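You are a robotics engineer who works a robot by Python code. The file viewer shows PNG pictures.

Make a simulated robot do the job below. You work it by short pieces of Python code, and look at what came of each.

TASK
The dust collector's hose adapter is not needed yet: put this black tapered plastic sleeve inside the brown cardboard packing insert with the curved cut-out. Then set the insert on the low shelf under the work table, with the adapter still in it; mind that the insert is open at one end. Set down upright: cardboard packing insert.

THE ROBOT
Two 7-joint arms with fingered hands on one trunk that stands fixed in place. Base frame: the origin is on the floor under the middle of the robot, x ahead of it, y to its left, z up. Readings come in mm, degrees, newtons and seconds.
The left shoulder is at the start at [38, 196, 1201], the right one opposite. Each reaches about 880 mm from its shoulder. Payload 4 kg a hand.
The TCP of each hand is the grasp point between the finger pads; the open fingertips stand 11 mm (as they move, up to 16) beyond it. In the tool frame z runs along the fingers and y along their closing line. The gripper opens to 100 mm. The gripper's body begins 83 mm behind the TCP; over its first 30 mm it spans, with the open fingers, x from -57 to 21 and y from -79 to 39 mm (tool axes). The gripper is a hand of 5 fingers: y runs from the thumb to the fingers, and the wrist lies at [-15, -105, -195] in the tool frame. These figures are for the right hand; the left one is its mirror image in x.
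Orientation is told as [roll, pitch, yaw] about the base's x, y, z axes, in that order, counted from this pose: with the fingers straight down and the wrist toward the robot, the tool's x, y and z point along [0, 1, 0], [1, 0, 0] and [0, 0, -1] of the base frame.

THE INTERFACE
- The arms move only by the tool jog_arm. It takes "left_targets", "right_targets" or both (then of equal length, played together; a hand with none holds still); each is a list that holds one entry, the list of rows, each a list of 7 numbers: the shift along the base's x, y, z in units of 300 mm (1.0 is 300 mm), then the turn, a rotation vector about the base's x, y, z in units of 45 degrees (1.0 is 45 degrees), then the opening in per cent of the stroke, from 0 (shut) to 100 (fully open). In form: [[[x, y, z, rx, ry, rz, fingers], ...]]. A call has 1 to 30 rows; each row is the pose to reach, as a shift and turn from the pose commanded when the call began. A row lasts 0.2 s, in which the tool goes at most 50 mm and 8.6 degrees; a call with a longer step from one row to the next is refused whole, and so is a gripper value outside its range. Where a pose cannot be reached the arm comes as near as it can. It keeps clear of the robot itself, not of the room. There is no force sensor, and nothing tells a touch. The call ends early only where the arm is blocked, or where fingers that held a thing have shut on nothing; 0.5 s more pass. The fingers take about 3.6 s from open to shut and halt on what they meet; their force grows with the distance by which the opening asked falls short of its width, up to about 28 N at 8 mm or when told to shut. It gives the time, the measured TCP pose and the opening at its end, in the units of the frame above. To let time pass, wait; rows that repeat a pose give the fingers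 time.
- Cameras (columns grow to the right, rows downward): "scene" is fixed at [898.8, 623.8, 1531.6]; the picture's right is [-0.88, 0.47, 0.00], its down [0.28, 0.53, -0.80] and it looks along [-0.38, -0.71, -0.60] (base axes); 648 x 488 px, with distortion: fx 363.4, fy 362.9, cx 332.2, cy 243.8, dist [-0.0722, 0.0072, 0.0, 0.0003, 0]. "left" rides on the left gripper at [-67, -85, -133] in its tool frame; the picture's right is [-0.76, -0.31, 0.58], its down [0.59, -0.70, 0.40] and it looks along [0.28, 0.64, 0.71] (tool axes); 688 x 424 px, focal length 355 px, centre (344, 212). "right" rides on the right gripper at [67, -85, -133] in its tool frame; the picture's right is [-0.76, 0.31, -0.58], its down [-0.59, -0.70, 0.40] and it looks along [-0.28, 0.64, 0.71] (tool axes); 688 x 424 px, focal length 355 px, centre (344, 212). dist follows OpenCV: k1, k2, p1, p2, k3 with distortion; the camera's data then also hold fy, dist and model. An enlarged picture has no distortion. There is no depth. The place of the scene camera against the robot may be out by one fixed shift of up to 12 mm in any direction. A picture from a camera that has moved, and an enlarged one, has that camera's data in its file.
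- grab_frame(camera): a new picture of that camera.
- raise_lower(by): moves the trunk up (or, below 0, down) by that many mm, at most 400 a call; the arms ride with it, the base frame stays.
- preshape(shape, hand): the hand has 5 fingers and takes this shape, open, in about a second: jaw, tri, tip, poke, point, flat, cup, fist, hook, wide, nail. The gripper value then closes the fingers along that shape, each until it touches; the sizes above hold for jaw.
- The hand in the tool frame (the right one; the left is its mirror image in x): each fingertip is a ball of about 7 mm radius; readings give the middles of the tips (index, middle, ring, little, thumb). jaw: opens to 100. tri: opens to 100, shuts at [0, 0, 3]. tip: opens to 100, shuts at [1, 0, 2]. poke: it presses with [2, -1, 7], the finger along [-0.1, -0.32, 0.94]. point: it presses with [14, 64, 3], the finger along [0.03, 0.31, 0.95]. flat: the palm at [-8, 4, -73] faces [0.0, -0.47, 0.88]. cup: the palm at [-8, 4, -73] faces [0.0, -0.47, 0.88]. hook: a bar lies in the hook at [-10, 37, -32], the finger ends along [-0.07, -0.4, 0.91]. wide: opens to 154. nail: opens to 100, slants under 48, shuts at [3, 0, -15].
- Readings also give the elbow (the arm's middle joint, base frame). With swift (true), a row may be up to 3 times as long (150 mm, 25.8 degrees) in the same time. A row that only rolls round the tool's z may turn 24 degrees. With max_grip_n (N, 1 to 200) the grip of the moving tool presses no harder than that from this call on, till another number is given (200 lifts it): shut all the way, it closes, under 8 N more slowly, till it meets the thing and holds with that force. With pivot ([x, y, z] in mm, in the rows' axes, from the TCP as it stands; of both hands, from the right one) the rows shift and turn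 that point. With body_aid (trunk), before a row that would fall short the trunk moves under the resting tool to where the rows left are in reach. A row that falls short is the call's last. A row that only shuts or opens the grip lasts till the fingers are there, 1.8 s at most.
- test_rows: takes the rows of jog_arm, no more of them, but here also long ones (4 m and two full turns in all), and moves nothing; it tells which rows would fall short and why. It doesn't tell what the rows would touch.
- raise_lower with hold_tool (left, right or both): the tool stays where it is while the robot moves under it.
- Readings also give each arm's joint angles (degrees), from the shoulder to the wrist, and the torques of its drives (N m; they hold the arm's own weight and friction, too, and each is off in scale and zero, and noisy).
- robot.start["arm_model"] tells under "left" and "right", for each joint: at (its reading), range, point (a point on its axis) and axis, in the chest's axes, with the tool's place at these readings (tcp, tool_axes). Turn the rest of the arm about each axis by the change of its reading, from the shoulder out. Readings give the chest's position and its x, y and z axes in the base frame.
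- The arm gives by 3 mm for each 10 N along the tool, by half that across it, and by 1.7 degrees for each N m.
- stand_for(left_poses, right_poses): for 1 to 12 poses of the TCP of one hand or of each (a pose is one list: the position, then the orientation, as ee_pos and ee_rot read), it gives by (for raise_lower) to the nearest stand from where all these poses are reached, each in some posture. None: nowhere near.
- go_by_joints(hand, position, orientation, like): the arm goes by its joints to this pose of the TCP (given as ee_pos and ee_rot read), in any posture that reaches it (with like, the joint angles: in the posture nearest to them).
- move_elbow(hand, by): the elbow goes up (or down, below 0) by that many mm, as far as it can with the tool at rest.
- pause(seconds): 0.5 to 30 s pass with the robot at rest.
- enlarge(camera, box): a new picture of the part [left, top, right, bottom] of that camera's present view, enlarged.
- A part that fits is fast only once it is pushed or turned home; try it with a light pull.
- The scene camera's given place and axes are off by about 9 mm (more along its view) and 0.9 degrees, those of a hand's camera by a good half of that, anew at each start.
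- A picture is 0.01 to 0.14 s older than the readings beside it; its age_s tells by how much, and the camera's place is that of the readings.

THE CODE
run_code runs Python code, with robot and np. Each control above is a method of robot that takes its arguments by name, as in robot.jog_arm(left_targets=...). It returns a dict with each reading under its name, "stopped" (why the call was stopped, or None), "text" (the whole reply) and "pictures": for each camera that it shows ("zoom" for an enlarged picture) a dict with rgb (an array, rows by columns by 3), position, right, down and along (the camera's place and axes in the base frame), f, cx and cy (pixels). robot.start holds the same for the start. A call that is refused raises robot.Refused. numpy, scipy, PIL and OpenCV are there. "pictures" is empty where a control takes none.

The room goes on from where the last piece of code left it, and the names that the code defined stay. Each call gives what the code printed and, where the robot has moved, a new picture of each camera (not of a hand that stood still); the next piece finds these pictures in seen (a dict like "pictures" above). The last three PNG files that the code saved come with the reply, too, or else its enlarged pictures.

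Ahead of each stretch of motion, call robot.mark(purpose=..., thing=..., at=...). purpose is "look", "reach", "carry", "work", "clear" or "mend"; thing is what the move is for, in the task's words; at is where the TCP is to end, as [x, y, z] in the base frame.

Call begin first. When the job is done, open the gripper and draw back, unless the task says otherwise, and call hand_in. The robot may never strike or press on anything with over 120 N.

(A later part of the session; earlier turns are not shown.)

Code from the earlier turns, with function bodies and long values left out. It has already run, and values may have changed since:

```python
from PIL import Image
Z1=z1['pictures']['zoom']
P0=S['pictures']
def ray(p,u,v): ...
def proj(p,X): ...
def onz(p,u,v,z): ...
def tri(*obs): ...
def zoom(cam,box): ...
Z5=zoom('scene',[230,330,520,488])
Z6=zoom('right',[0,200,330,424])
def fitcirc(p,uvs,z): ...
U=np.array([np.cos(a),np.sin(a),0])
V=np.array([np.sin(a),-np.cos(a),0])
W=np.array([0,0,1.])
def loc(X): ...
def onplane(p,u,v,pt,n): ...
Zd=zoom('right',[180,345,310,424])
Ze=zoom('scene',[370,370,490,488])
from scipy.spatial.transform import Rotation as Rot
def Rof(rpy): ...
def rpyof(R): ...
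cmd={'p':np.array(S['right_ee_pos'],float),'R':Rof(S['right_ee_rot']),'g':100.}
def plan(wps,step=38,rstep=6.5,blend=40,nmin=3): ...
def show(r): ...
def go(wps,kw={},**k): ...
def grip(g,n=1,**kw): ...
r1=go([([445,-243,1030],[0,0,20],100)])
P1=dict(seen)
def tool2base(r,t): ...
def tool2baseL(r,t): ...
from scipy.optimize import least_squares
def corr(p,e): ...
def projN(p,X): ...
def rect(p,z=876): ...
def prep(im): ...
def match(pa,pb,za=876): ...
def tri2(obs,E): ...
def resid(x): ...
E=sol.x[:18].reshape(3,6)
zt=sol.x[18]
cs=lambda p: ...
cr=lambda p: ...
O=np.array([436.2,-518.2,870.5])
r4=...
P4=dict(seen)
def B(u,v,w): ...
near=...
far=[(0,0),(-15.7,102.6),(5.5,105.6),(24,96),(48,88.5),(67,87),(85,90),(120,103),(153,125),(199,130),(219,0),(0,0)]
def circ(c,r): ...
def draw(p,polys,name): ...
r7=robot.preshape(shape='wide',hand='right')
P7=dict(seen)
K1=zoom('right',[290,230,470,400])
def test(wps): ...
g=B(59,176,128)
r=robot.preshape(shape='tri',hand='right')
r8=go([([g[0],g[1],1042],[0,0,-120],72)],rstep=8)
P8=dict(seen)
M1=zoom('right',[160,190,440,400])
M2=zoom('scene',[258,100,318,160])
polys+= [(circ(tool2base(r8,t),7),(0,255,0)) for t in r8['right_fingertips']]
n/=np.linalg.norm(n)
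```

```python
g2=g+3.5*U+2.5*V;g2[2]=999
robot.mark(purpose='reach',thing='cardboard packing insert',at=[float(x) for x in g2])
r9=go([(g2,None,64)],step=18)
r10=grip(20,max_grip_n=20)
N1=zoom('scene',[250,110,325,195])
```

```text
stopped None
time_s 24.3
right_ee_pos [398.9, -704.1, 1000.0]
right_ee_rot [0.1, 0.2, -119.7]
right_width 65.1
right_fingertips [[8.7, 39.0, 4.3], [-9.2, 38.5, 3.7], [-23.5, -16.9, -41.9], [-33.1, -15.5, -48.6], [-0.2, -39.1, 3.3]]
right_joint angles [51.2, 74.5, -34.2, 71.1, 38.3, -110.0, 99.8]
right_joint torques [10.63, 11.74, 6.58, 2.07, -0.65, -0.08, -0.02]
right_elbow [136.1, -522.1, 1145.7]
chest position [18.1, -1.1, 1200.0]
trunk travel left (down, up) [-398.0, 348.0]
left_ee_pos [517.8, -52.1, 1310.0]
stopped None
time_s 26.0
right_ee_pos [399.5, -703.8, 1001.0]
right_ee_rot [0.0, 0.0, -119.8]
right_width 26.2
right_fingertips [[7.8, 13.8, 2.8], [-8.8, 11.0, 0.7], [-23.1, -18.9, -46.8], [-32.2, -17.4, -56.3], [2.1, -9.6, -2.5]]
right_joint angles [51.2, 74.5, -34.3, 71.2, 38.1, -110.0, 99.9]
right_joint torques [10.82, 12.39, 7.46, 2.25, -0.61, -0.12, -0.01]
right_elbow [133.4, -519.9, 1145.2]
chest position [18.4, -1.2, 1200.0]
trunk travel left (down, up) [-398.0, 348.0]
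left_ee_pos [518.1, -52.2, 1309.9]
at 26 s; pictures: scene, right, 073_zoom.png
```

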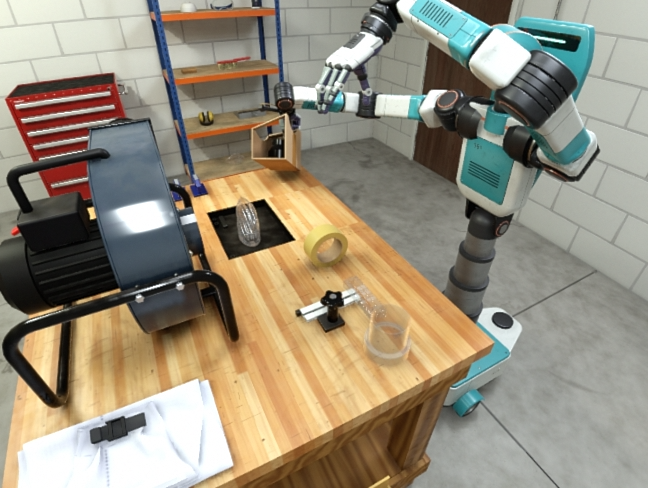

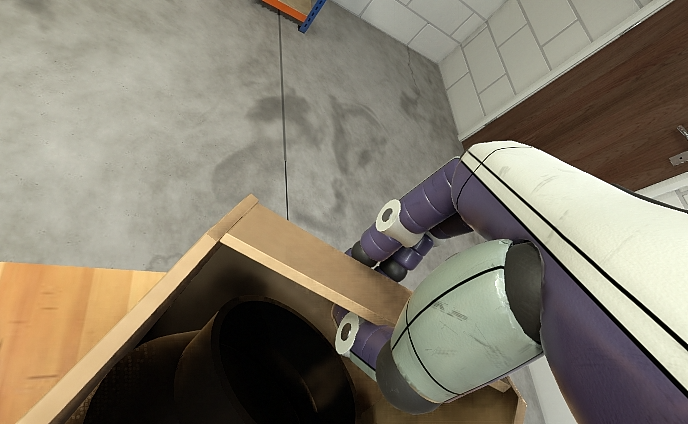

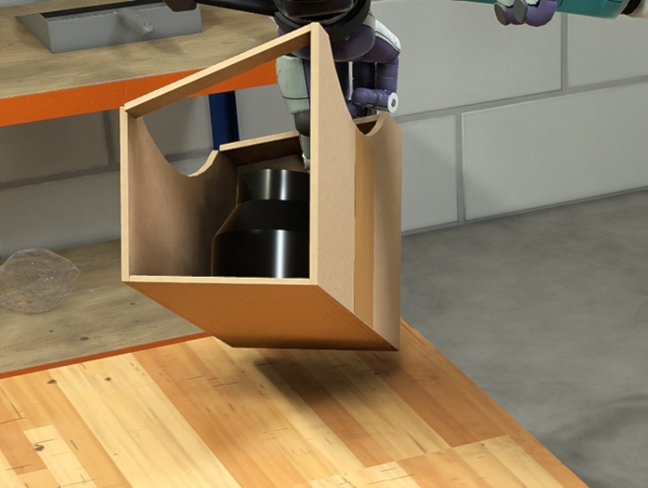

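```python
P10=dict(seen)
N2=zoom('right',[200,180,440,380])
N3=zoom('scene',[262,112,312,150])
N4=zoom('scene',[245,135,310,180])
```

```text
at 26 s; pictures: 075_zoom.png, 076_zoom.png, 077_zoom.png
```

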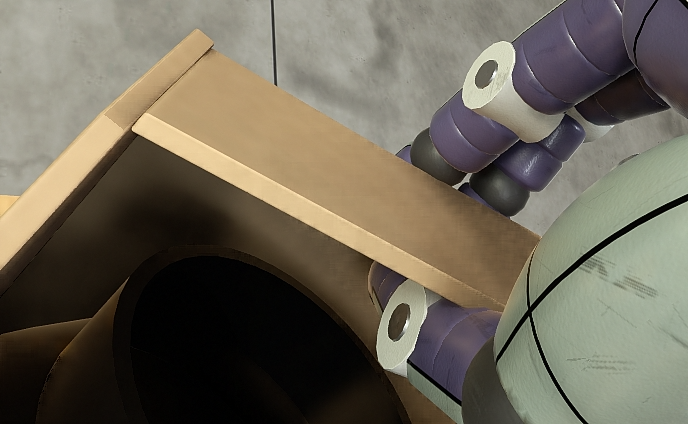

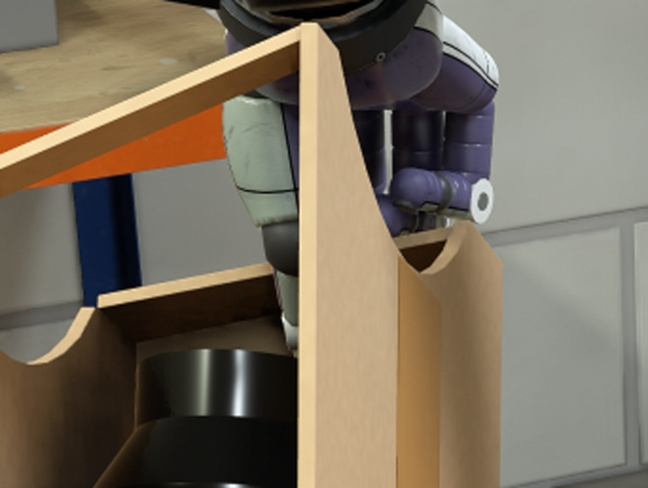

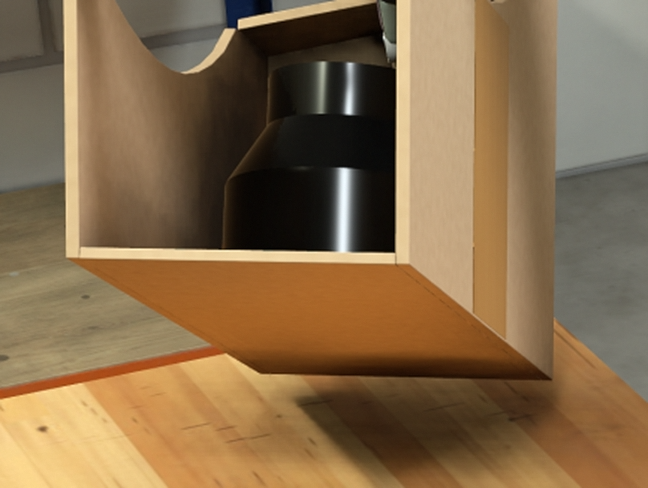

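```python
MP=dict(nbf=(-0.5,0,0),fbf=(123.5,-0.5,0),ntf=(-1,-22.9,151.4),ftf=(123.3,-15.7,102.6),nbb=(-0.5,219,0),fbb=(123.5,219,0),ntb=(-0.5,197.4,151.5),ftb=(123.3,200.5,129.5),fsf=(119,157,129),nsf=(-0.6,153.7,151.5),fcut=(123.5,5.5,105.6),ncut=(-1,-1,151.5))
Mb=np.c_[U,V,W]
def fitbox(obs,x0=None):
    def f(x):
        R=Rot.from_rotvec(x[3:],degrees=True).as_matrix()@Mb;r=[]
        for p,k,u,v,s in obs:
            o,d=ray(p,u,v);r+=list(np.cross(d,x[:3]+R@np.array(MP[k])-o)/s)
        return r
    s=least_squares(f,np.r_[O,0,0,0] if x0 is None else x0)
    R=Rot.from_rotvec(s.x[3:],degrees=True).as_matrix()@Mb
    print('rms',np.sqrt(np.mean(s.fun**2)).round(2),'rotvec',s.x[3:],'in box axes',Mb.T@s.x[3:])
    return s.x[:3],R
obs=[(cs(N4),'nbf',410,265,1),(cs(N4),'fbf',66,258,1),(cs(N4),'nbb',553,380,1),(cs(N4),'fbb',258,374,1),(cs(N3),'ntf',316,23,1),(cs(N1),'ftf',119,108,1),(cs(N3),'ntb',501,262,1),(cs(N3),'fsf',98,295,1),
     (cr(N2),'ftb',197,28,2),(cr(N2),'fsf',146,112,2),(cr(P10['right']),'nsf',528,404,4)]
Ob,Rb=fitbox(obs[:-1])
for k,v in MP.items(): print(k,Ob+Rb@np.array(v),proj(cr(P10['right']),Ob+Rb@np.array(v)))
for t in r10['right_fingertips']: print('tip in box',Rb.T@(tool2base(r10,t)-Ob))
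print('TCP in box',Rb.T@(tool2base(r10,[0,0,0])-Ob))
Rt=Rof(r10['right_ee_rot'])
for k in ('ntf','ftf','ncut','fcut','fsf','nsf'): print(k,'in tool',Rt.T@(Ob+Rb@np.array(MP[k])-r10['right_ee_pos']))
def boxpolys(Ob,Rb,va=None,ua=61):
    pl=[([Ob+Rb@np.array([-0.8,v,w]) for v,w in near],(255,0,0)),([Ob+Rb@np.array([123.3,v,w]) for v,w in far],(255,0,0))]
    if va: pl+=[(Ob+circ([ua,va,h],r)@Rb.T,(0,255,0)) for h,r in ((104,33.7),(61,49),(4.5,49))]
    return pl
draw(cs(N1),boxpolys(Ob,Rb,95),'a.png');draw(cr(P10['right']),boxpolys(Ob,Rb,95),'b.png')
```

```text
rms 0.71 rotvec [ 31.1 -16.9  -7.1] in box axes [35.4 -1.  -7.1]
nbf [ 491.5 -481.  1014.9] [-524.4 5975.3]
fbf [ 591.5 -554.1 1008.7] [ 5882.5 -5945.3]
ntf [ 456.2 -540.2 1151.6] [-268.8 -843.8]
ftf [ 567.5 -594.5 1101.1] [ 809.3 -358.9]
nbb [ 380.1 -621.1  888.7] [295.1 466.8]
fbb [ 479.8 -694.5  882.2] [128.6 353.8]
ntb [ 344.5 -681.5 1024.7] [487.5 331.6]
ftb [ 449.2 -746.   998.5] [261.1 197.2]
fsf [ 468.1 -715.4 1023.4] [239.7 236.2]
nsf [ 366.7 -653.5 1049.9] [532.8 401.9]
fcut [ 556.  -609.7 1091.4] [1164.7 -714.5]
ncut [ 445.  -554.3 1139.1] [ -979.4 -1944.3]
tip in box [ 67.6 209.2 131.7]
tip in box [ 50.7 207.7 132.2]
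tip in box [ 30.6 158.  153.9]
tip in box [ 21.3 154.8 162.8]
tip in box [ 59.  187.9 122.6]
TCP in box [ 58.2 197.4 126.2]
ntf in tool [ -32.1 -170.1 -150.6]
ftf in tool [  91.5 -178.3 -100.1]
ncut in tool [ -34.8 -152.4 -138.1]
fcut in tool [  89.  -159.4  -90.4]
fsf in tool [ 65.3 -24.  -22.4]
nsf in tool [-53.5 -27.3 -48.9]
at 26 s; pictures: a.png, b.png
```

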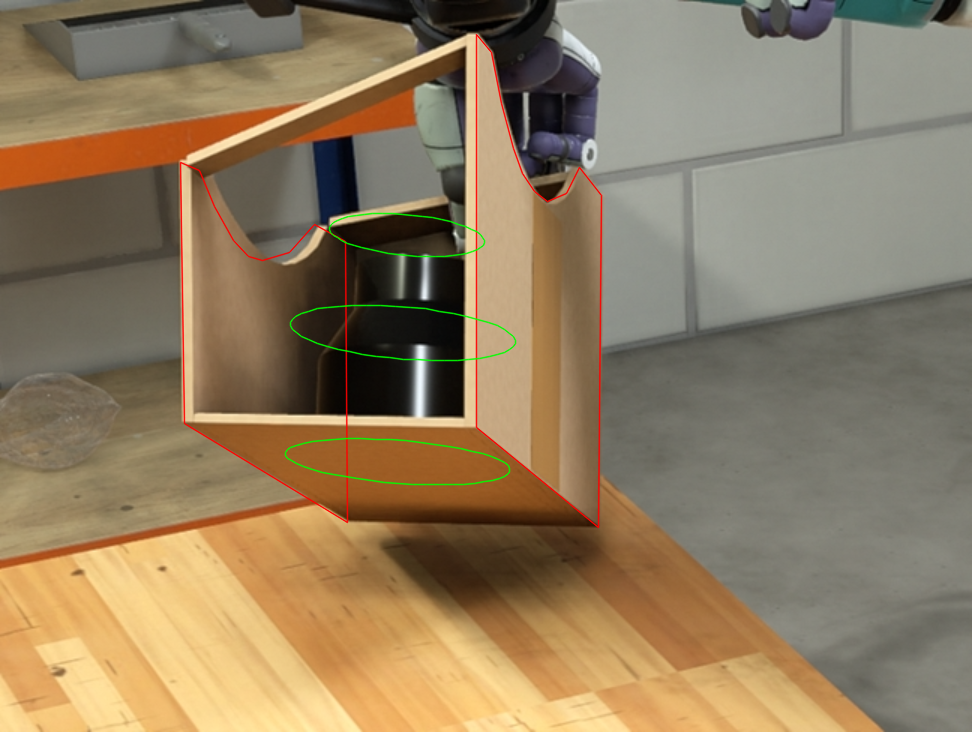

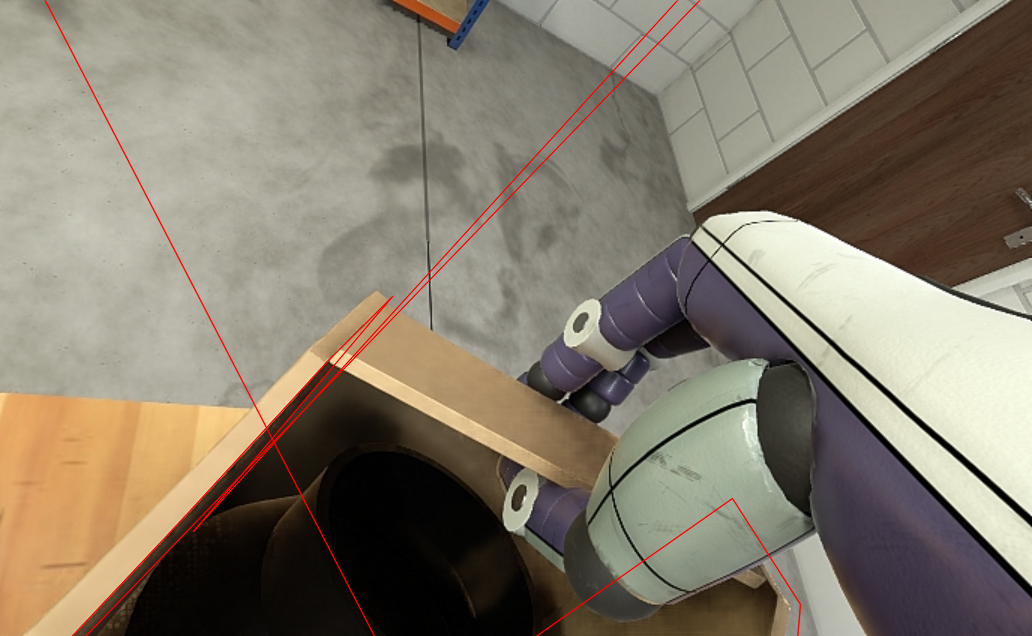

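```python
def fitcirc_box(p,uvs,w,Ob,Rb):
    X=np.array([(Rb.T@(onplane(p,u,v,Ob+Rb[:,2]*w,Rb[:,2])-Ob))[:2] for u,v in uvs])
    s=least_squares(lambda c:np.linalg.norm(X-c,axis=1)-33.7,[60,150]);return s.x,s.fun
print(fitcirc_box(cr(P10['right']),[(213,330),(222,305),(250,296),(285,303),(320,330),(345,365),(356,400),(225,380)],104,Ob,Rb))
draw(cs(N1),boxpolys(Ob,Rb,157,62),'a.png')
# box in the tool frame
Rtb=Rt.T@Rb;Otb=Rt.T@(Ob-np.array(r10['right_ee_pos']))
CB=np.array([61.5,105,0.])
def tcp_for(c,phi,tilt):
    a=np.radians(phi);v=np.array([np.cos(a),np.sin(a),0]);u=np.array([-np.sin(a),np.cos(a),0])
    R=Rot.from_rotvec(u*np.radians(tilt)).as_matrix()@np.c_[u,v,W]
    Rtool=R@Rtb.T;o=np.array(c,float)-R@CB
    return o-Rtool@Otb,Rtool
print('box centre now',Ob+Rb@CB)
for z in (200,215,225,235,250):
    print(z,onz(cs(Ze),323,365,z),onz(cr(Zd),299,379,z),onz(cs(Ze),292,355,z),onz(cr(Zd),150,253,z),onz(cr(Zd),285,326,z))
print('table',onz(cs(Z5),579,111,zt),onz(cs(Z1),200,313,zt),onz(cr(Z6),590,377,zt))
print('tape top',tri2([(1,P1['right'],222,62),(1,P0['right'],62,30)],E))
for c,ph,t in (([185,-600,930],-60,15),([180,-430,290],-40,10),([525,-320,223],-30,0),([500,-380,223],-60,0),([470,-400,223],-90,0)):
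    p,R=tcp_for(c,ph,t);print(c,p,rpyof(R),'wrist',p+R@[-15,-105,-195],robot.stand_for(right_poses=[[float(x) for x in np.r_[p,rpyof(R)]]])['text'])
```

```text
(array([ 74.5, 153.6]), array([-0.8,  0.1, -1.1,  0. , -0.3, -0.9, -2.5, -2.5]))
box centre now [ 488.  -584.9  951.2]
200 [353.2 324.1 200. ] [ 362.3 -737.9  200. ] [372.  304.7 200. ] [ 383.6 -628.4  200. ] [ 381.8 -717.   200. ]
215 [359.5 327.5 215. ] [ 360.4 -732.6  215. ] [378.2 308.4 215. ] [ 381.4 -624.5  215. ] [ 379.7 -712.   215. ]
225 [363.8 329.8 225. ] [ 359.1 -729.1  225. ] [382.2 310.8 225. ] [ 379.9 -622.   225. ] [ 378.2 -708.7  225. ]
235 [368.  332.1 235. ] [ 357.8 -725.6  235. ] [386.3 313.2 235. ] [ 378.5 -619.4  235. ] [ 376.8 -705.4  235. ]
250 [374.3 335.5 250. ] [ 355.9 -720.4  250. ] [392.4 316.9 250. ] [ 376.3 -615.5  250. ] [ 374.6 -700.4  250. ]
table [344.6 351.6 870.5] [ 497.4 -745.4  870.5] [ 336.1 -596.8  870.5]
tape top (array([539.1, -61.9, 955.6]), array([-0.1,  0.5,  0.2,  0.1, -0.5, -0.2]))
[185, -600, 930] [ 243.1 -707.2 1028. ] [  0.6 -20.4 -53. ] wrist [ 129.3 -584.5 1173.8] by: 0.0
[180, -430, 290] [ 264.3 -505.1  398.2] [ -0.1 -25.4 -32.7] wrist [ 106.2 -420.9  529.3] by: -200.0
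[525, -320, 223] [ 603.3 -369.1  349.2] [ -1.6 -35.3 -21.9] wrist [ 415.6 -303.5  447.8] by: -300.0
[500, -380, 223] [ 543.3 -461.6  349.2] [ -1.6 -35.3 -51.9] wrist [ 413.5 -311.   447.8] by: -300.0
[470, -400, 223] [ 466.7 -492.4  349.2] [ -1.6 -35.3 -81.9] wrist [ 429.6 -297.   447.8] by: -300.0
at 26 s; pictures: scene, a.png
```

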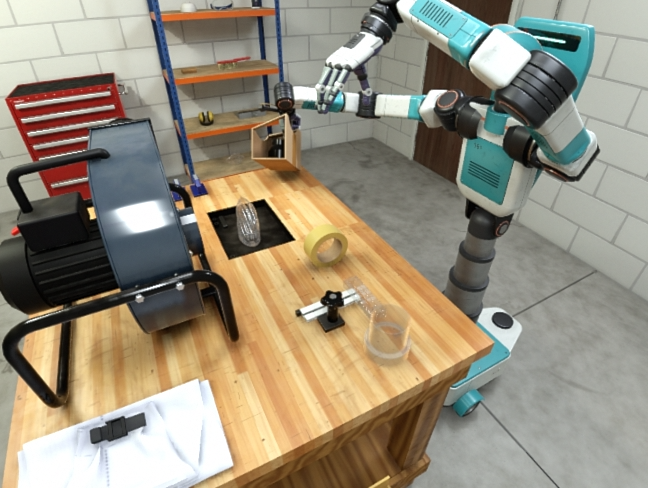

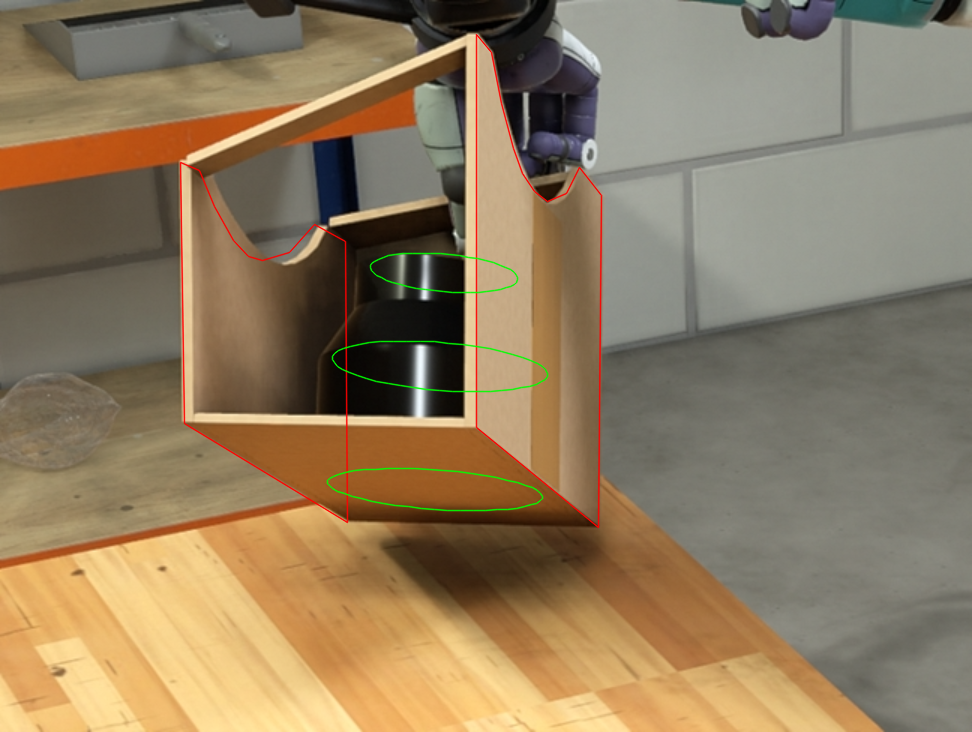

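```python
pf_,Rf_=tcp_for([520,-330,217],-35,0)
robot.mark(purpose='carry',thing='cardboard packing insert with the adapter, to the low shelf',at=[float(x) for x in pf_])
p,R=tcp_for([450,-600,920],-100,12)
rows,_=plan([(p,R,None)],step=20,rstep=4)
t=robot.test_rows(right_targets=[rows.tolist()]);print(t['text'],len(rows),p,rpyof(R))
if 'every row is in reach' in t['text']:
    r11=go([(p,R,None)],step=20,rstep=4)
    def boxnow(r):
        R=Rof(r['right_ee_rot']);return np.array(r['right_ee_pos'])+R@Otb,R@Rtb
    Q1=zoom('scene',[245,100,335,195])
    draw(cs(Q1),boxpolys(*boxnow(r11),157,70),'a.png')
```

```text
every row is in reach
right fingertips at the last pose, as now bent (base frame): [[433.0, -725.0, 1026.0], [416.0, -720.0, 1027.0], [404.0, -676.0, 1063.0], [395.0, -674.0, 1072.0], [427.0, -705.0, 1023.0]] 11 [ 426.5 -714.2 1024.2] [  0.2 -23.4 -92.8]
stopped None
time_s 28.8
right_ee_pos [426.0, -714.5, 1024.6]
right_ee_rot [0.3, -23.4, -92.6]
right_width 19.3
right_fingertips [[8.8, 12.6, 2.3], [-8.8, 11.0, 4.0], [-24.2, -17.8, -43.6], [-32.8, -15.8, -50.0], [-0.4, -23.9, 3.4]]
right_joint angles [44.2, 82.1, -40.9, 89.2, 23.7, -95.9, 93.5]
right_joint torques [10.41, 14.29, 8.85, 1.67, -1.02, -0.11, 0.1]
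right_elbow [100.0, -535.2, 1166.3]
chest position [18.2, -1.3, 1200.0]
trunk travel left (down, up) [-398.0, 348.0]
left_ee_pos [517.9, -52.3, 1310.0]
at 29 s; pictures: scene, right, a.png
```

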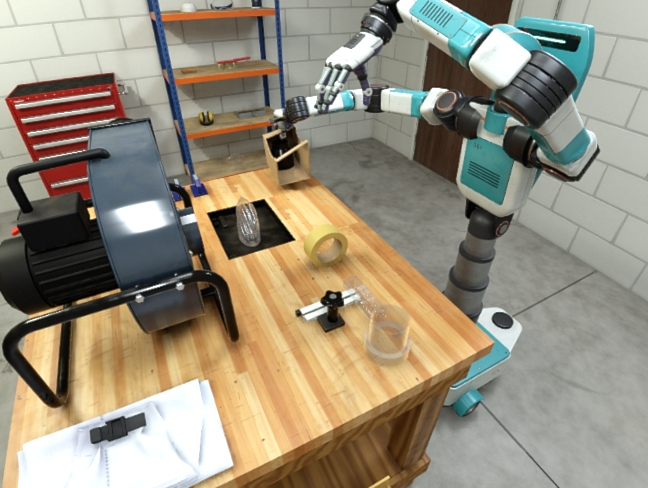

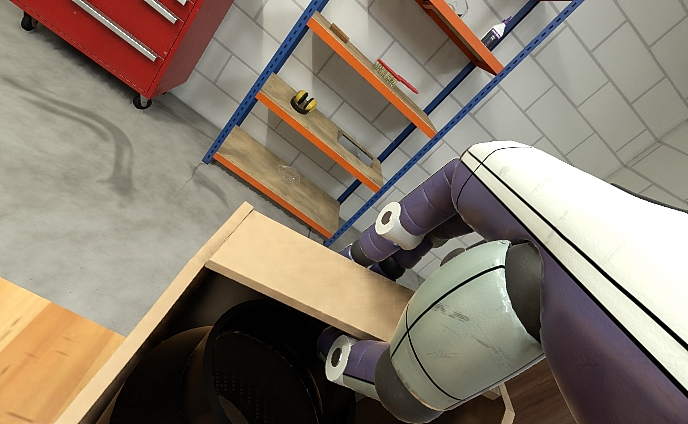

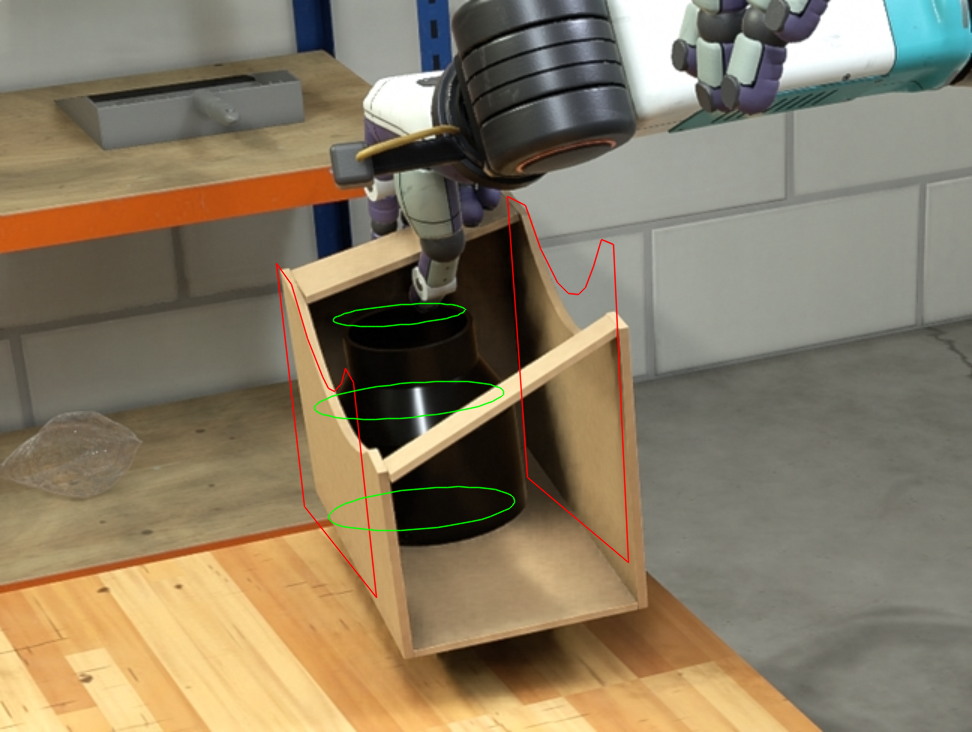

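```python
P11=dict(seen)
Q2=zoom('right',[190,180,440,400])
s=1.5
obs=[(cs(Q1),'nbf',648/s,607/s,1),(cs(Q1),'fbf',405/s,659/s,1),(cs(Q1),'ntf',628/s,326/s,1),(cs(Q1),'ftf',376/s,474/s,1),(cs(Q1),'ftb',280/s,270/s,1),(cs(Q1),'fsf',304/s,292/s,1),
     (cr(P11['right']),'ftb',245,201,2),(cr(P11['right']),'fsf',209,260,2),(cr(P11['right']),'nsf',515,415,4)]
Ob,Rb=fitbox(obs)
for k,v in MP.items(): print(k,Ob+Rb@np.array(v),proj(cr(P11['right']),Ob+Rb@np.array(v)))
for t in r11['right_fingertips']: print('tip in box',Rb.T@(tool2base(r11,t)-Ob))
print('tilt open end up',np.degrees(np.arcsin(-Rb[2,1])),'roll',np.degrees(np.arcsin(Rb[2,0])),'phi',np.degrees(np.arctan2(Rb[1,1],Rb[0,1])))
rr=robot.grab_frame(camera='right');print(rr['text'])
Q3=zoom('scene',[245,100,335,195])
draw(cs(Q3),boxpolys(Ob,Rb,157,70),'a.png');Image.fromarray(Q2['rgb']).save('b.png')
```

```text
rms 0.74 rotvec [ 2.3  3.6 21.3] in box axes [ 0.2 -4.2 21.3]
nbf [ 390.4 -500.6  910.7] [  -9.8 2205.2]
fbf [ 512.8 -518.6  901.8] [-1836.8  2838.9]
ntf [ 403.8 -482.  1062.1] [  -71.  -1167.8]
ftf [ 521.9 -506.4 1004.4] [1268.5 -971.4]
nbb [ 357.4 -717.   907.1] [320.2 437.1]
fbb [ 479.6 -735.6  898.2] [159.7 340.6]
ntb [ 371.  -699.8 1058.5] [501.6 335.7]
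ftb [ 491.1 -720.8 1027.6] [251.1 206.1]
fsf [ 493.4 -677.1 1028.2] [212.8 269.1]
nsf [ 377.5 -656.6 1059.3] [537.3 429.1]
fcut [ 519.1 -527.4 1007. ] [ 2352.6 -2216.8]
ncut [ 400.5 -503.6 1061.8] [ -572.8 -2479.6]
tip in box [ 68.2 215.6 125.7]
tip in box [ 50.8 216.7 122.2]
tip in box [ 28.3 172.8 152.1]
tip in box [ 19.2 173.  158. ]
tip in box [ 56.7 184.  108.7]
tilt open end up 0.9454722426368137 roll -4.11979700422862 phi -98.69147019648652
taken
at 29 s; pictures: a.png, b.png
```

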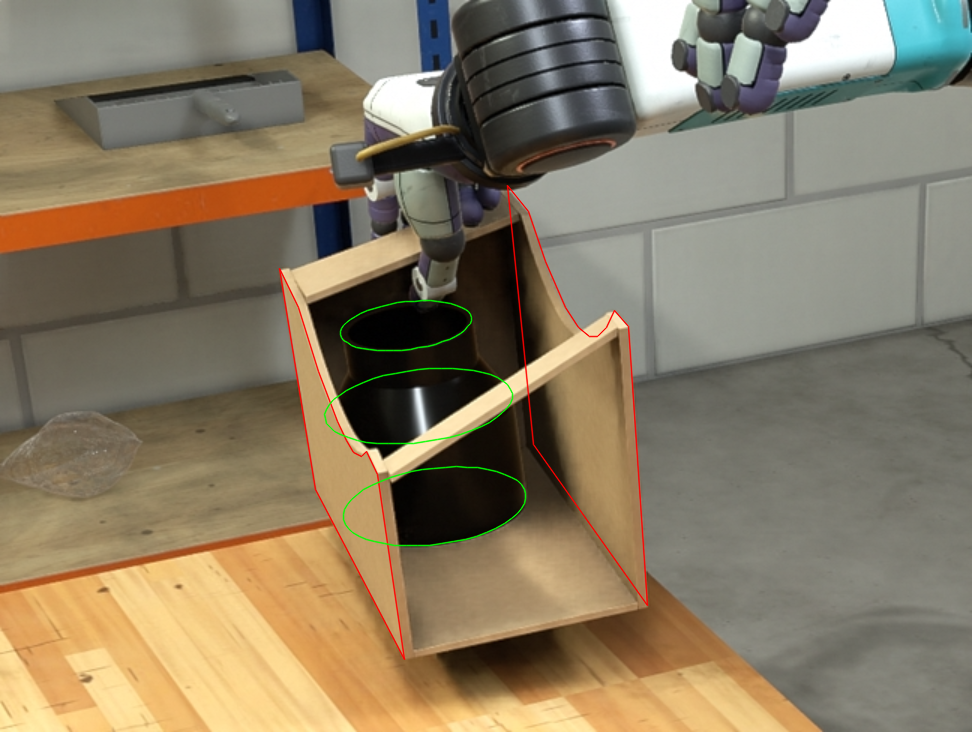

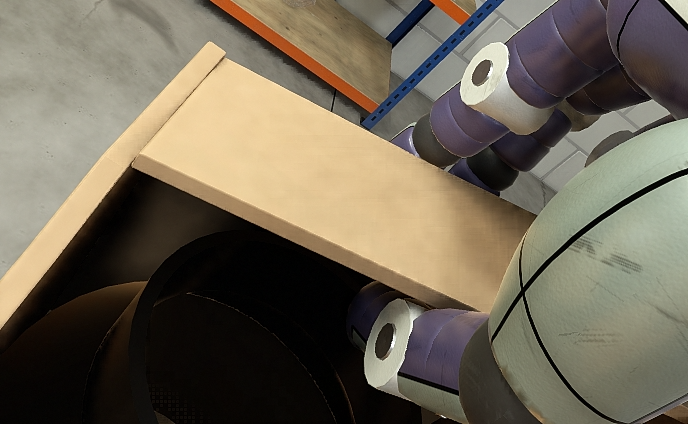

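```python
r12=robot.pause(seconds=2);show(r12)
Q4=zoom('right',[190,180,440,400])
Q5=zoom('scene',[245,100,335,195])
draw(cs(Q5),boxpolys(Ob,Rb,157,70),'a.png');Image.fromarray((255*(Q4['rgb']/255.)**0.55).astype(np.uint8)).save('b.png')
```

```text
stopped None
time_s 30.8
right_ee_pos [426.1, -714.6, 1024.8]
right_ee_rot [0.4, -23.5, -92.7]
right_width 19.3
right_fingertips [[8.8, 12.6, 2.3], [-8.8, 11.0, 4.0], [-24.2, -17.8, -43.6], [-32.8, -15.8, -50.0], [-0.4, -23.9, 3.4]]
right_joint angles [44.3, 82.1, -40.9, 89.1, 23.8, -95.9, 93.6]
right_joint torques [9.85, 13.72, 8.67, 1.2, -1.11, -0.08, 0.05]
right_elbow [100.0, -535.2, 1166.3]
chest position [18.2, -1.3, 1200.0]
trunk travel left (down, up) [-398.0, 348.0]
left_ee_pos [517.9, -52.3, 1309.9]
at 31 s; pictures: scene, a.png, b.png
```

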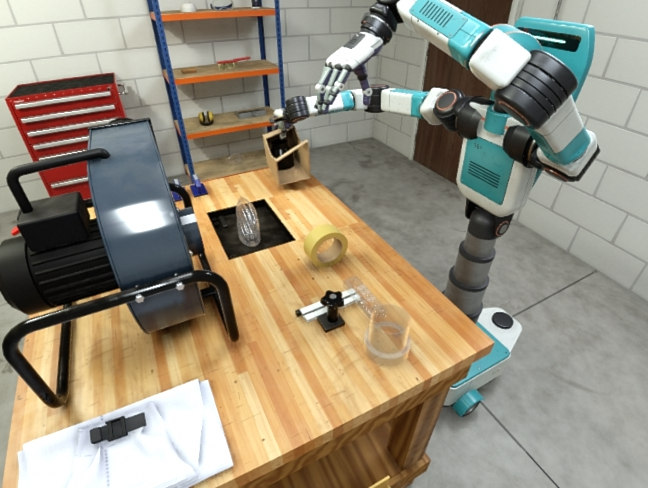

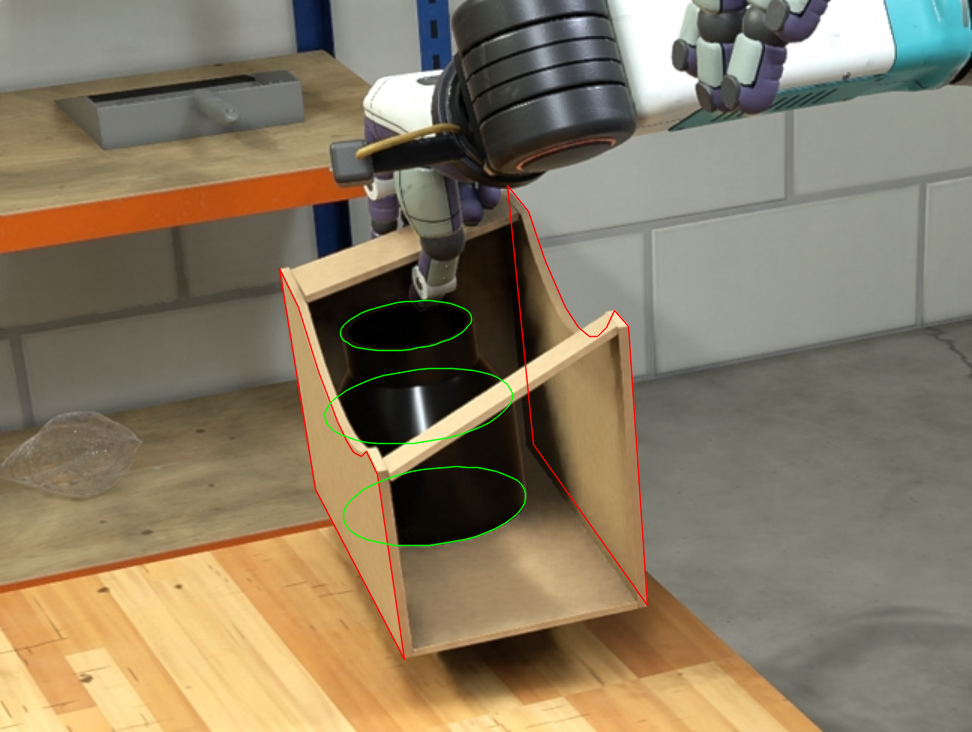

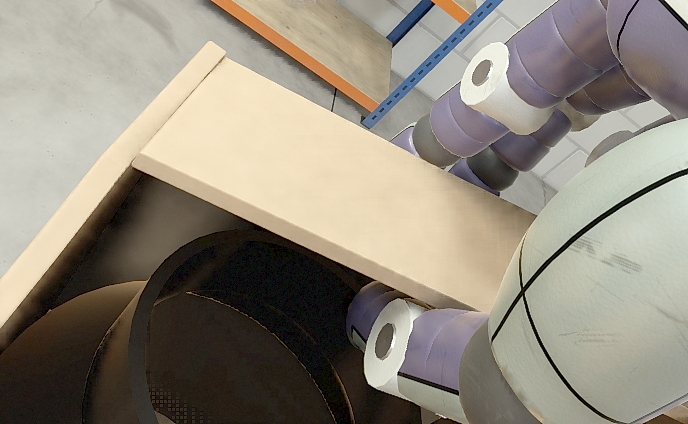

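```python
Rt=Rof(r12['right_ee_rot'])
Rtb=Rt.T@Rb;Otb=Rt.T@(Ob-np.array(r12['right_ee_pos']))
w=[]
for c,ph,t in (([330,-610,925],-82,7),([180,-610,920],-62,7),([175,-570,720],-55,7)):
    p,R=tcp_for(c,ph,t);w.append((p,R,None));print(p,rpyof(R),'wrist',p+R@[-15,-105,-195])
rows,_=plan(w,step=26,rstep=4.5,blend=40)
t=robot.test_rows(right_targets=[rows.tolist()]);print(t['text'],len(rows))
if 'every row is in reach' in t['text']:
    r13=go(w,step=26,rstep=4.5,blend=40)
```

```text
[ 342.8 -722.7 1034. ] [  5.3 -17.8 -78. ] wrist [ 277.5 -574.1 1185.4]
[ 230.6 -711.5 1029. ] [  5.3 -17.8 -58. ] wrist [ 118.4 -594.2 1180.4]
[ 237.6 -664.6  829. ] [  5.3 -17.8 -51. ] wrist [ 111.9 -561.8  980.4]
every row is in reach
right fingertips at the last pose, as now bent (base frame): [[252.0, -669.0, 831.0], [238.0, -680.0, 829.0], [196.0, -660.0, 863.0], [189.0, -666.0, 869.0], [223.0, -648.0, 819.0]] 19
stopped None
time_s 35.1
right_ee_pos [237.1, -664.9, 829.6]
right_ee_rot [5.3, -17.5, -51.2]
right_width 19.7
right_fingertips [[8.3, 13.0, 3.9], [-8.8, 11.0, 4.0], [-24.2, -17.8, -43.6], [-32.8, -15.8, -50.0], [0.6, -25.0, 3.5]]
right_joint angles [88.7, 120.8, -128.8, 109.1, -11.9, -30.7, 118.6]
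right_joint torques [-2.7, 1.35, 7.69, 0.94, -0.42, -0.48, 0.09]
right_elbow [-117.1, -500.9, 1197.0]
chest position [17.6, 0.3, 1202.6]
trunk travel left (down, up) [-398.0, 348.0]
left_ee_pos [518.1, -52.6, 1309.8]
at 35 s; pictures: scene, right
```

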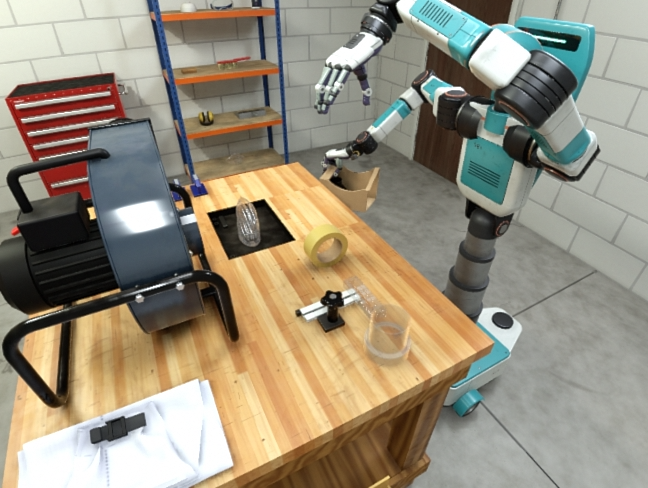

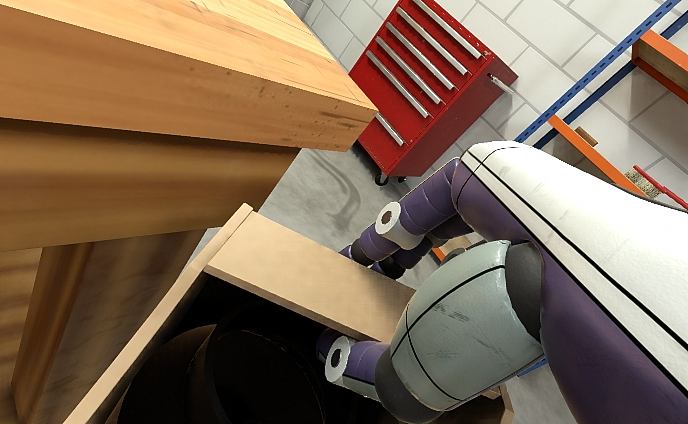

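```python
P13=dict(seen)
T1=zoom('scene',[305,135,405,220])
draw(cs(T1),boxpolys(*boxnow(r13),157,70),'a.png')
r14=robot.raise_lower(by=-270);show(r14);print(r14['chest axes'])
cmd['p']=cmd['p']+[0,0,-270]
```

```text
stopped None
time_s 39.0
right_ee_pos [237.6, -664.7, 560.8]
right_ee_rot [5.2, -17.8, -51.0]
right_width 19.7
right_fingertips [[8.3, 13.0, 3.9], [-8.8, 11.0, 4.0], [-24.2, -17.8, -43.6], [-32.8, -15.8, -50.0], [0.6, -25.0, 3.5]]
right_joint angles [110.0, 136.4, -129.4, 111.3, -7.0, -22.2, 100.7]
right_joint torques [-5.57, -1.24, 7.84, 1.93, -0.36, -0.11, 0.1]
right_elbow [-119.9, -448.9, 895.2]
chest position [89.3, 0.3, 932.1]
trunk travel left (down, up) [-128.0, 618.0]
left_ee_pos [518.6, -50.2, 1040.7]
[[0.9546, -0.0006, -0.2979], [0.0007, 1.0, 0.0003], [0.2979, -0.0005, 0.9546]]
at 39 s; pictures: scene, right, left, a.png
```

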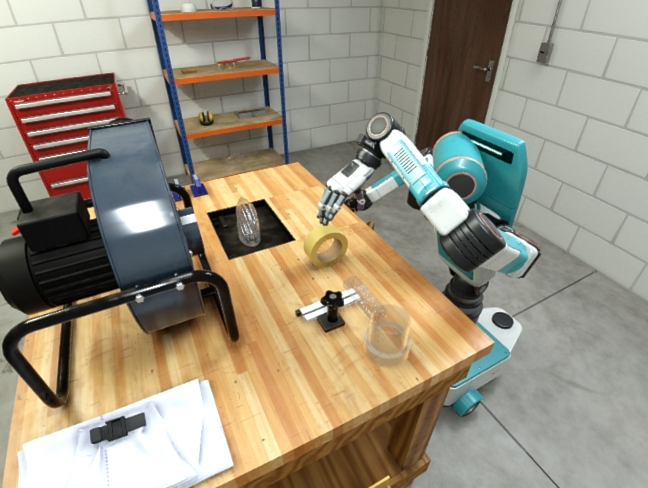

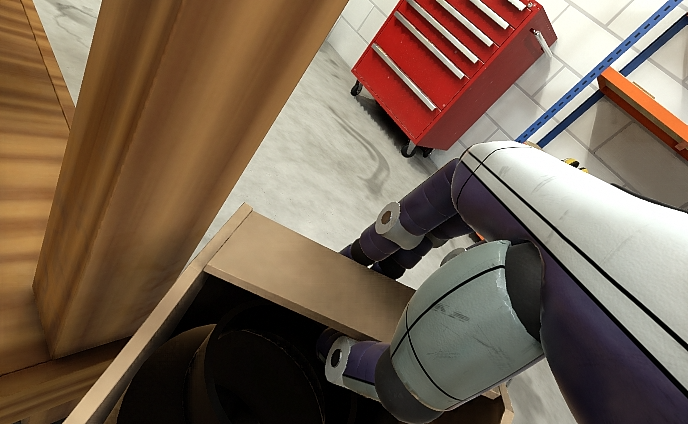

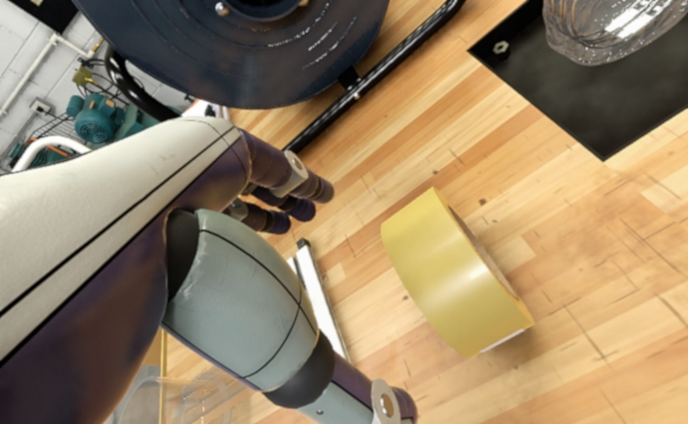

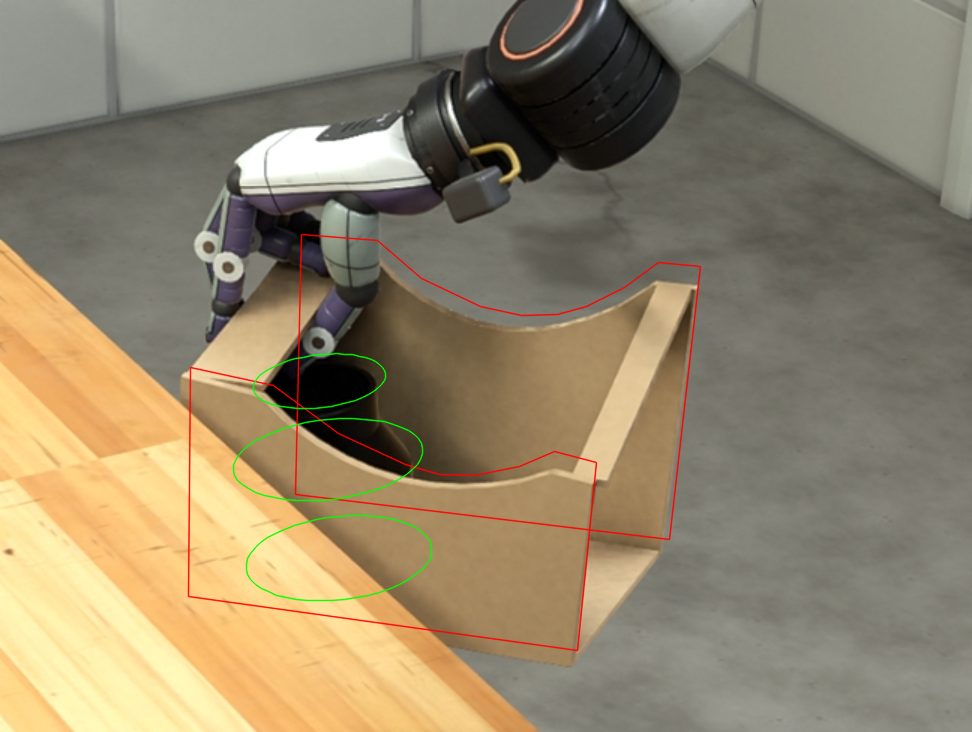

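```python
P14=dict(seen)
T2=zoom('right',[0,270,160,424])
obs=[(cs(T1),'nbf',661/s,548/s,1),(cs(T1),'fbf',573/s,667/s,1),(cs(T1),'ntf',697/s,286/s,1),(cs(T1),'ftf',594/s,481/s,1),(cs(T1),'ftb',181/s,377/s,1),(cs(T1),'fcut',553/s,474/s,1),(cs(T1),'ncut',657/s,281/s,1),
     (cr(P13['right']),'ftb',244,203,2),(cr(P13['right']),'fsf',208,264,2),(cr(P13['right']),'nsf',515,415,4)]
Ob,Rb=fitbox(obs,np.r_[boxnow(r13)[0],0,0,60])
def att(Rb): print('tilt open end up',np.degrees(np.arcsin(-Rb[2,1])).round(1),'roll',np.degrees(np.arcsin(Rb[2,0])).round(1),'phi',np.degrees(np.arctan2(Rb[1,1],Rb[0,1])).round(1))
att(Rb)
for t in r13['right_fingertips']: print('tip in box',Rb.T@(tool2base(r13,t)-Ob))
print('TCP in box',Rb.T@(tool2base(r13,[0,0,0])-Ob))
X,rr=tri2([(1,Zd,150,253),(1,P14['right'],52,358)],E);print(X,rr)
X,rr=tri2([(1,Zd,237,94),(1,P14['right'],32,287)],E);print(X,rr)
print('apron bottom',onplane(cr(P13['right']),42,246,np.array([360,0,0]),np.array([1,0,0])))
print('base',onz(cs(P0['scene']),467,416,0),onz(cs(P0['scene']),522,325,220),onz(cs(P0['scene']),448,388,220))
```

```text
rms 0.79 rotvec [ 5.5  1.7 65.5] in box axes [ 4.  -4.2 65.5]
tilt open end up 5.3 roll -1.3 phi -54.5
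tip in box [ 64.  215.8 126.1]
tip in box [ 46.9 215.6 123.5]
tip in box [ 24.1 172.5 154.3]
tip in box [ 14.9 172.7 160. ]
tip in box [ 54.5 181.4 110.9]
TCP in box [ 54.6 203.1 123.8]
[ 376.5 -615.8  248.1] [-0.   0.2 -0.1  0.  -0.2  0.1]
[ 466.  -619.5  233.2] [-0.2  1.2 -0.4  0.2 -1.2  0.4]
apron bottom [ 360.  -581.6  724. ]
base [  6.5 210.5   0. ] [-418.8   69.6  220. ] [119.5 145.7 220. ]
at 39 s; pictures: 101_zoom.png
```

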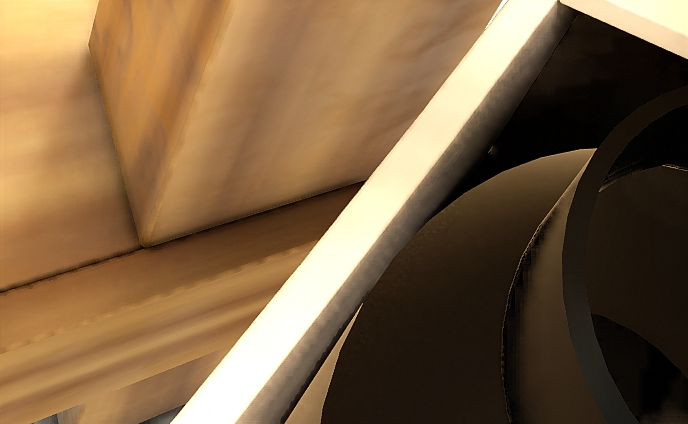

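```python
Rt=Rof(r13['right_ee_rot'])
Rtb=Rt.T@Rb;Otb=Rt.T@(Ob-np.array(r13['right_ee_pos']))
w=[]
for c,ph,t in (([195,-410,325],-28,6),):
    p,R=tcp_for(c,ph,t);w.append((p,R,None));print(p,rpyof(R),'wrist',p+R@[-15,-105,-195])
w2=w+[tcp_for([520,-350,270],-28,3)+(None,),tcp_for([520,-350,220],-28,0)+(None,)]
rows,_=plan(w2,step=30,rstep=4.5,blend=20)
t=robot.test_rows(right_targets=[rows.tolist()]);print(t['text'],len(rows))
if 'every row is in reach' in t['text']:
    r15=go(w,step=26,rstep=4.5,blend=40)
```

```text
[ 289.4 -468.   437.8] [  6.7 -16.9 -25.2] wrist [ 132.  -435.5  591. ]
every row is in reach
right fingertips at the last pose, as now bent (base frame): [[618.0, -400.0, 347.0], [611.0, -416.0, 344.0], [561.0, -415.0, 374.0], [557.0, -423.0, 380.0], [583.0, -393.0, 332.0]] 23
stopped None
time_s 43.3
right_ee_pos [287.8, -467.9, 439.3]
right_ee_rot [6.7, -16.5, -25.0]
right_width 19.8
right_fingertips [[8.3, 13.0, 3.9], [-8.8, 11.0, 4.0], [-24.2, -17.8, -43.6], [-32.8, -15.8, -50.0], [0.6, -25.0, 3.5]]
right_joint angles [63.8, 89.5, -133.0, 114.0, -55.5, -61.8, 160.3]
right_joint torques [1.2, 11.03, 1.65, 2.52, -0.34, -1.01, 0.09]
right_elbow [114.2, -539.4, 894.8]
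chest position [89.7, 0.4, 931.8]
trunk travel left (down, up) [-128.0, 618.0]
left_ee_pos [518.1, -51.9, 1040.5]
at 43 s; pictures: scene, right
```

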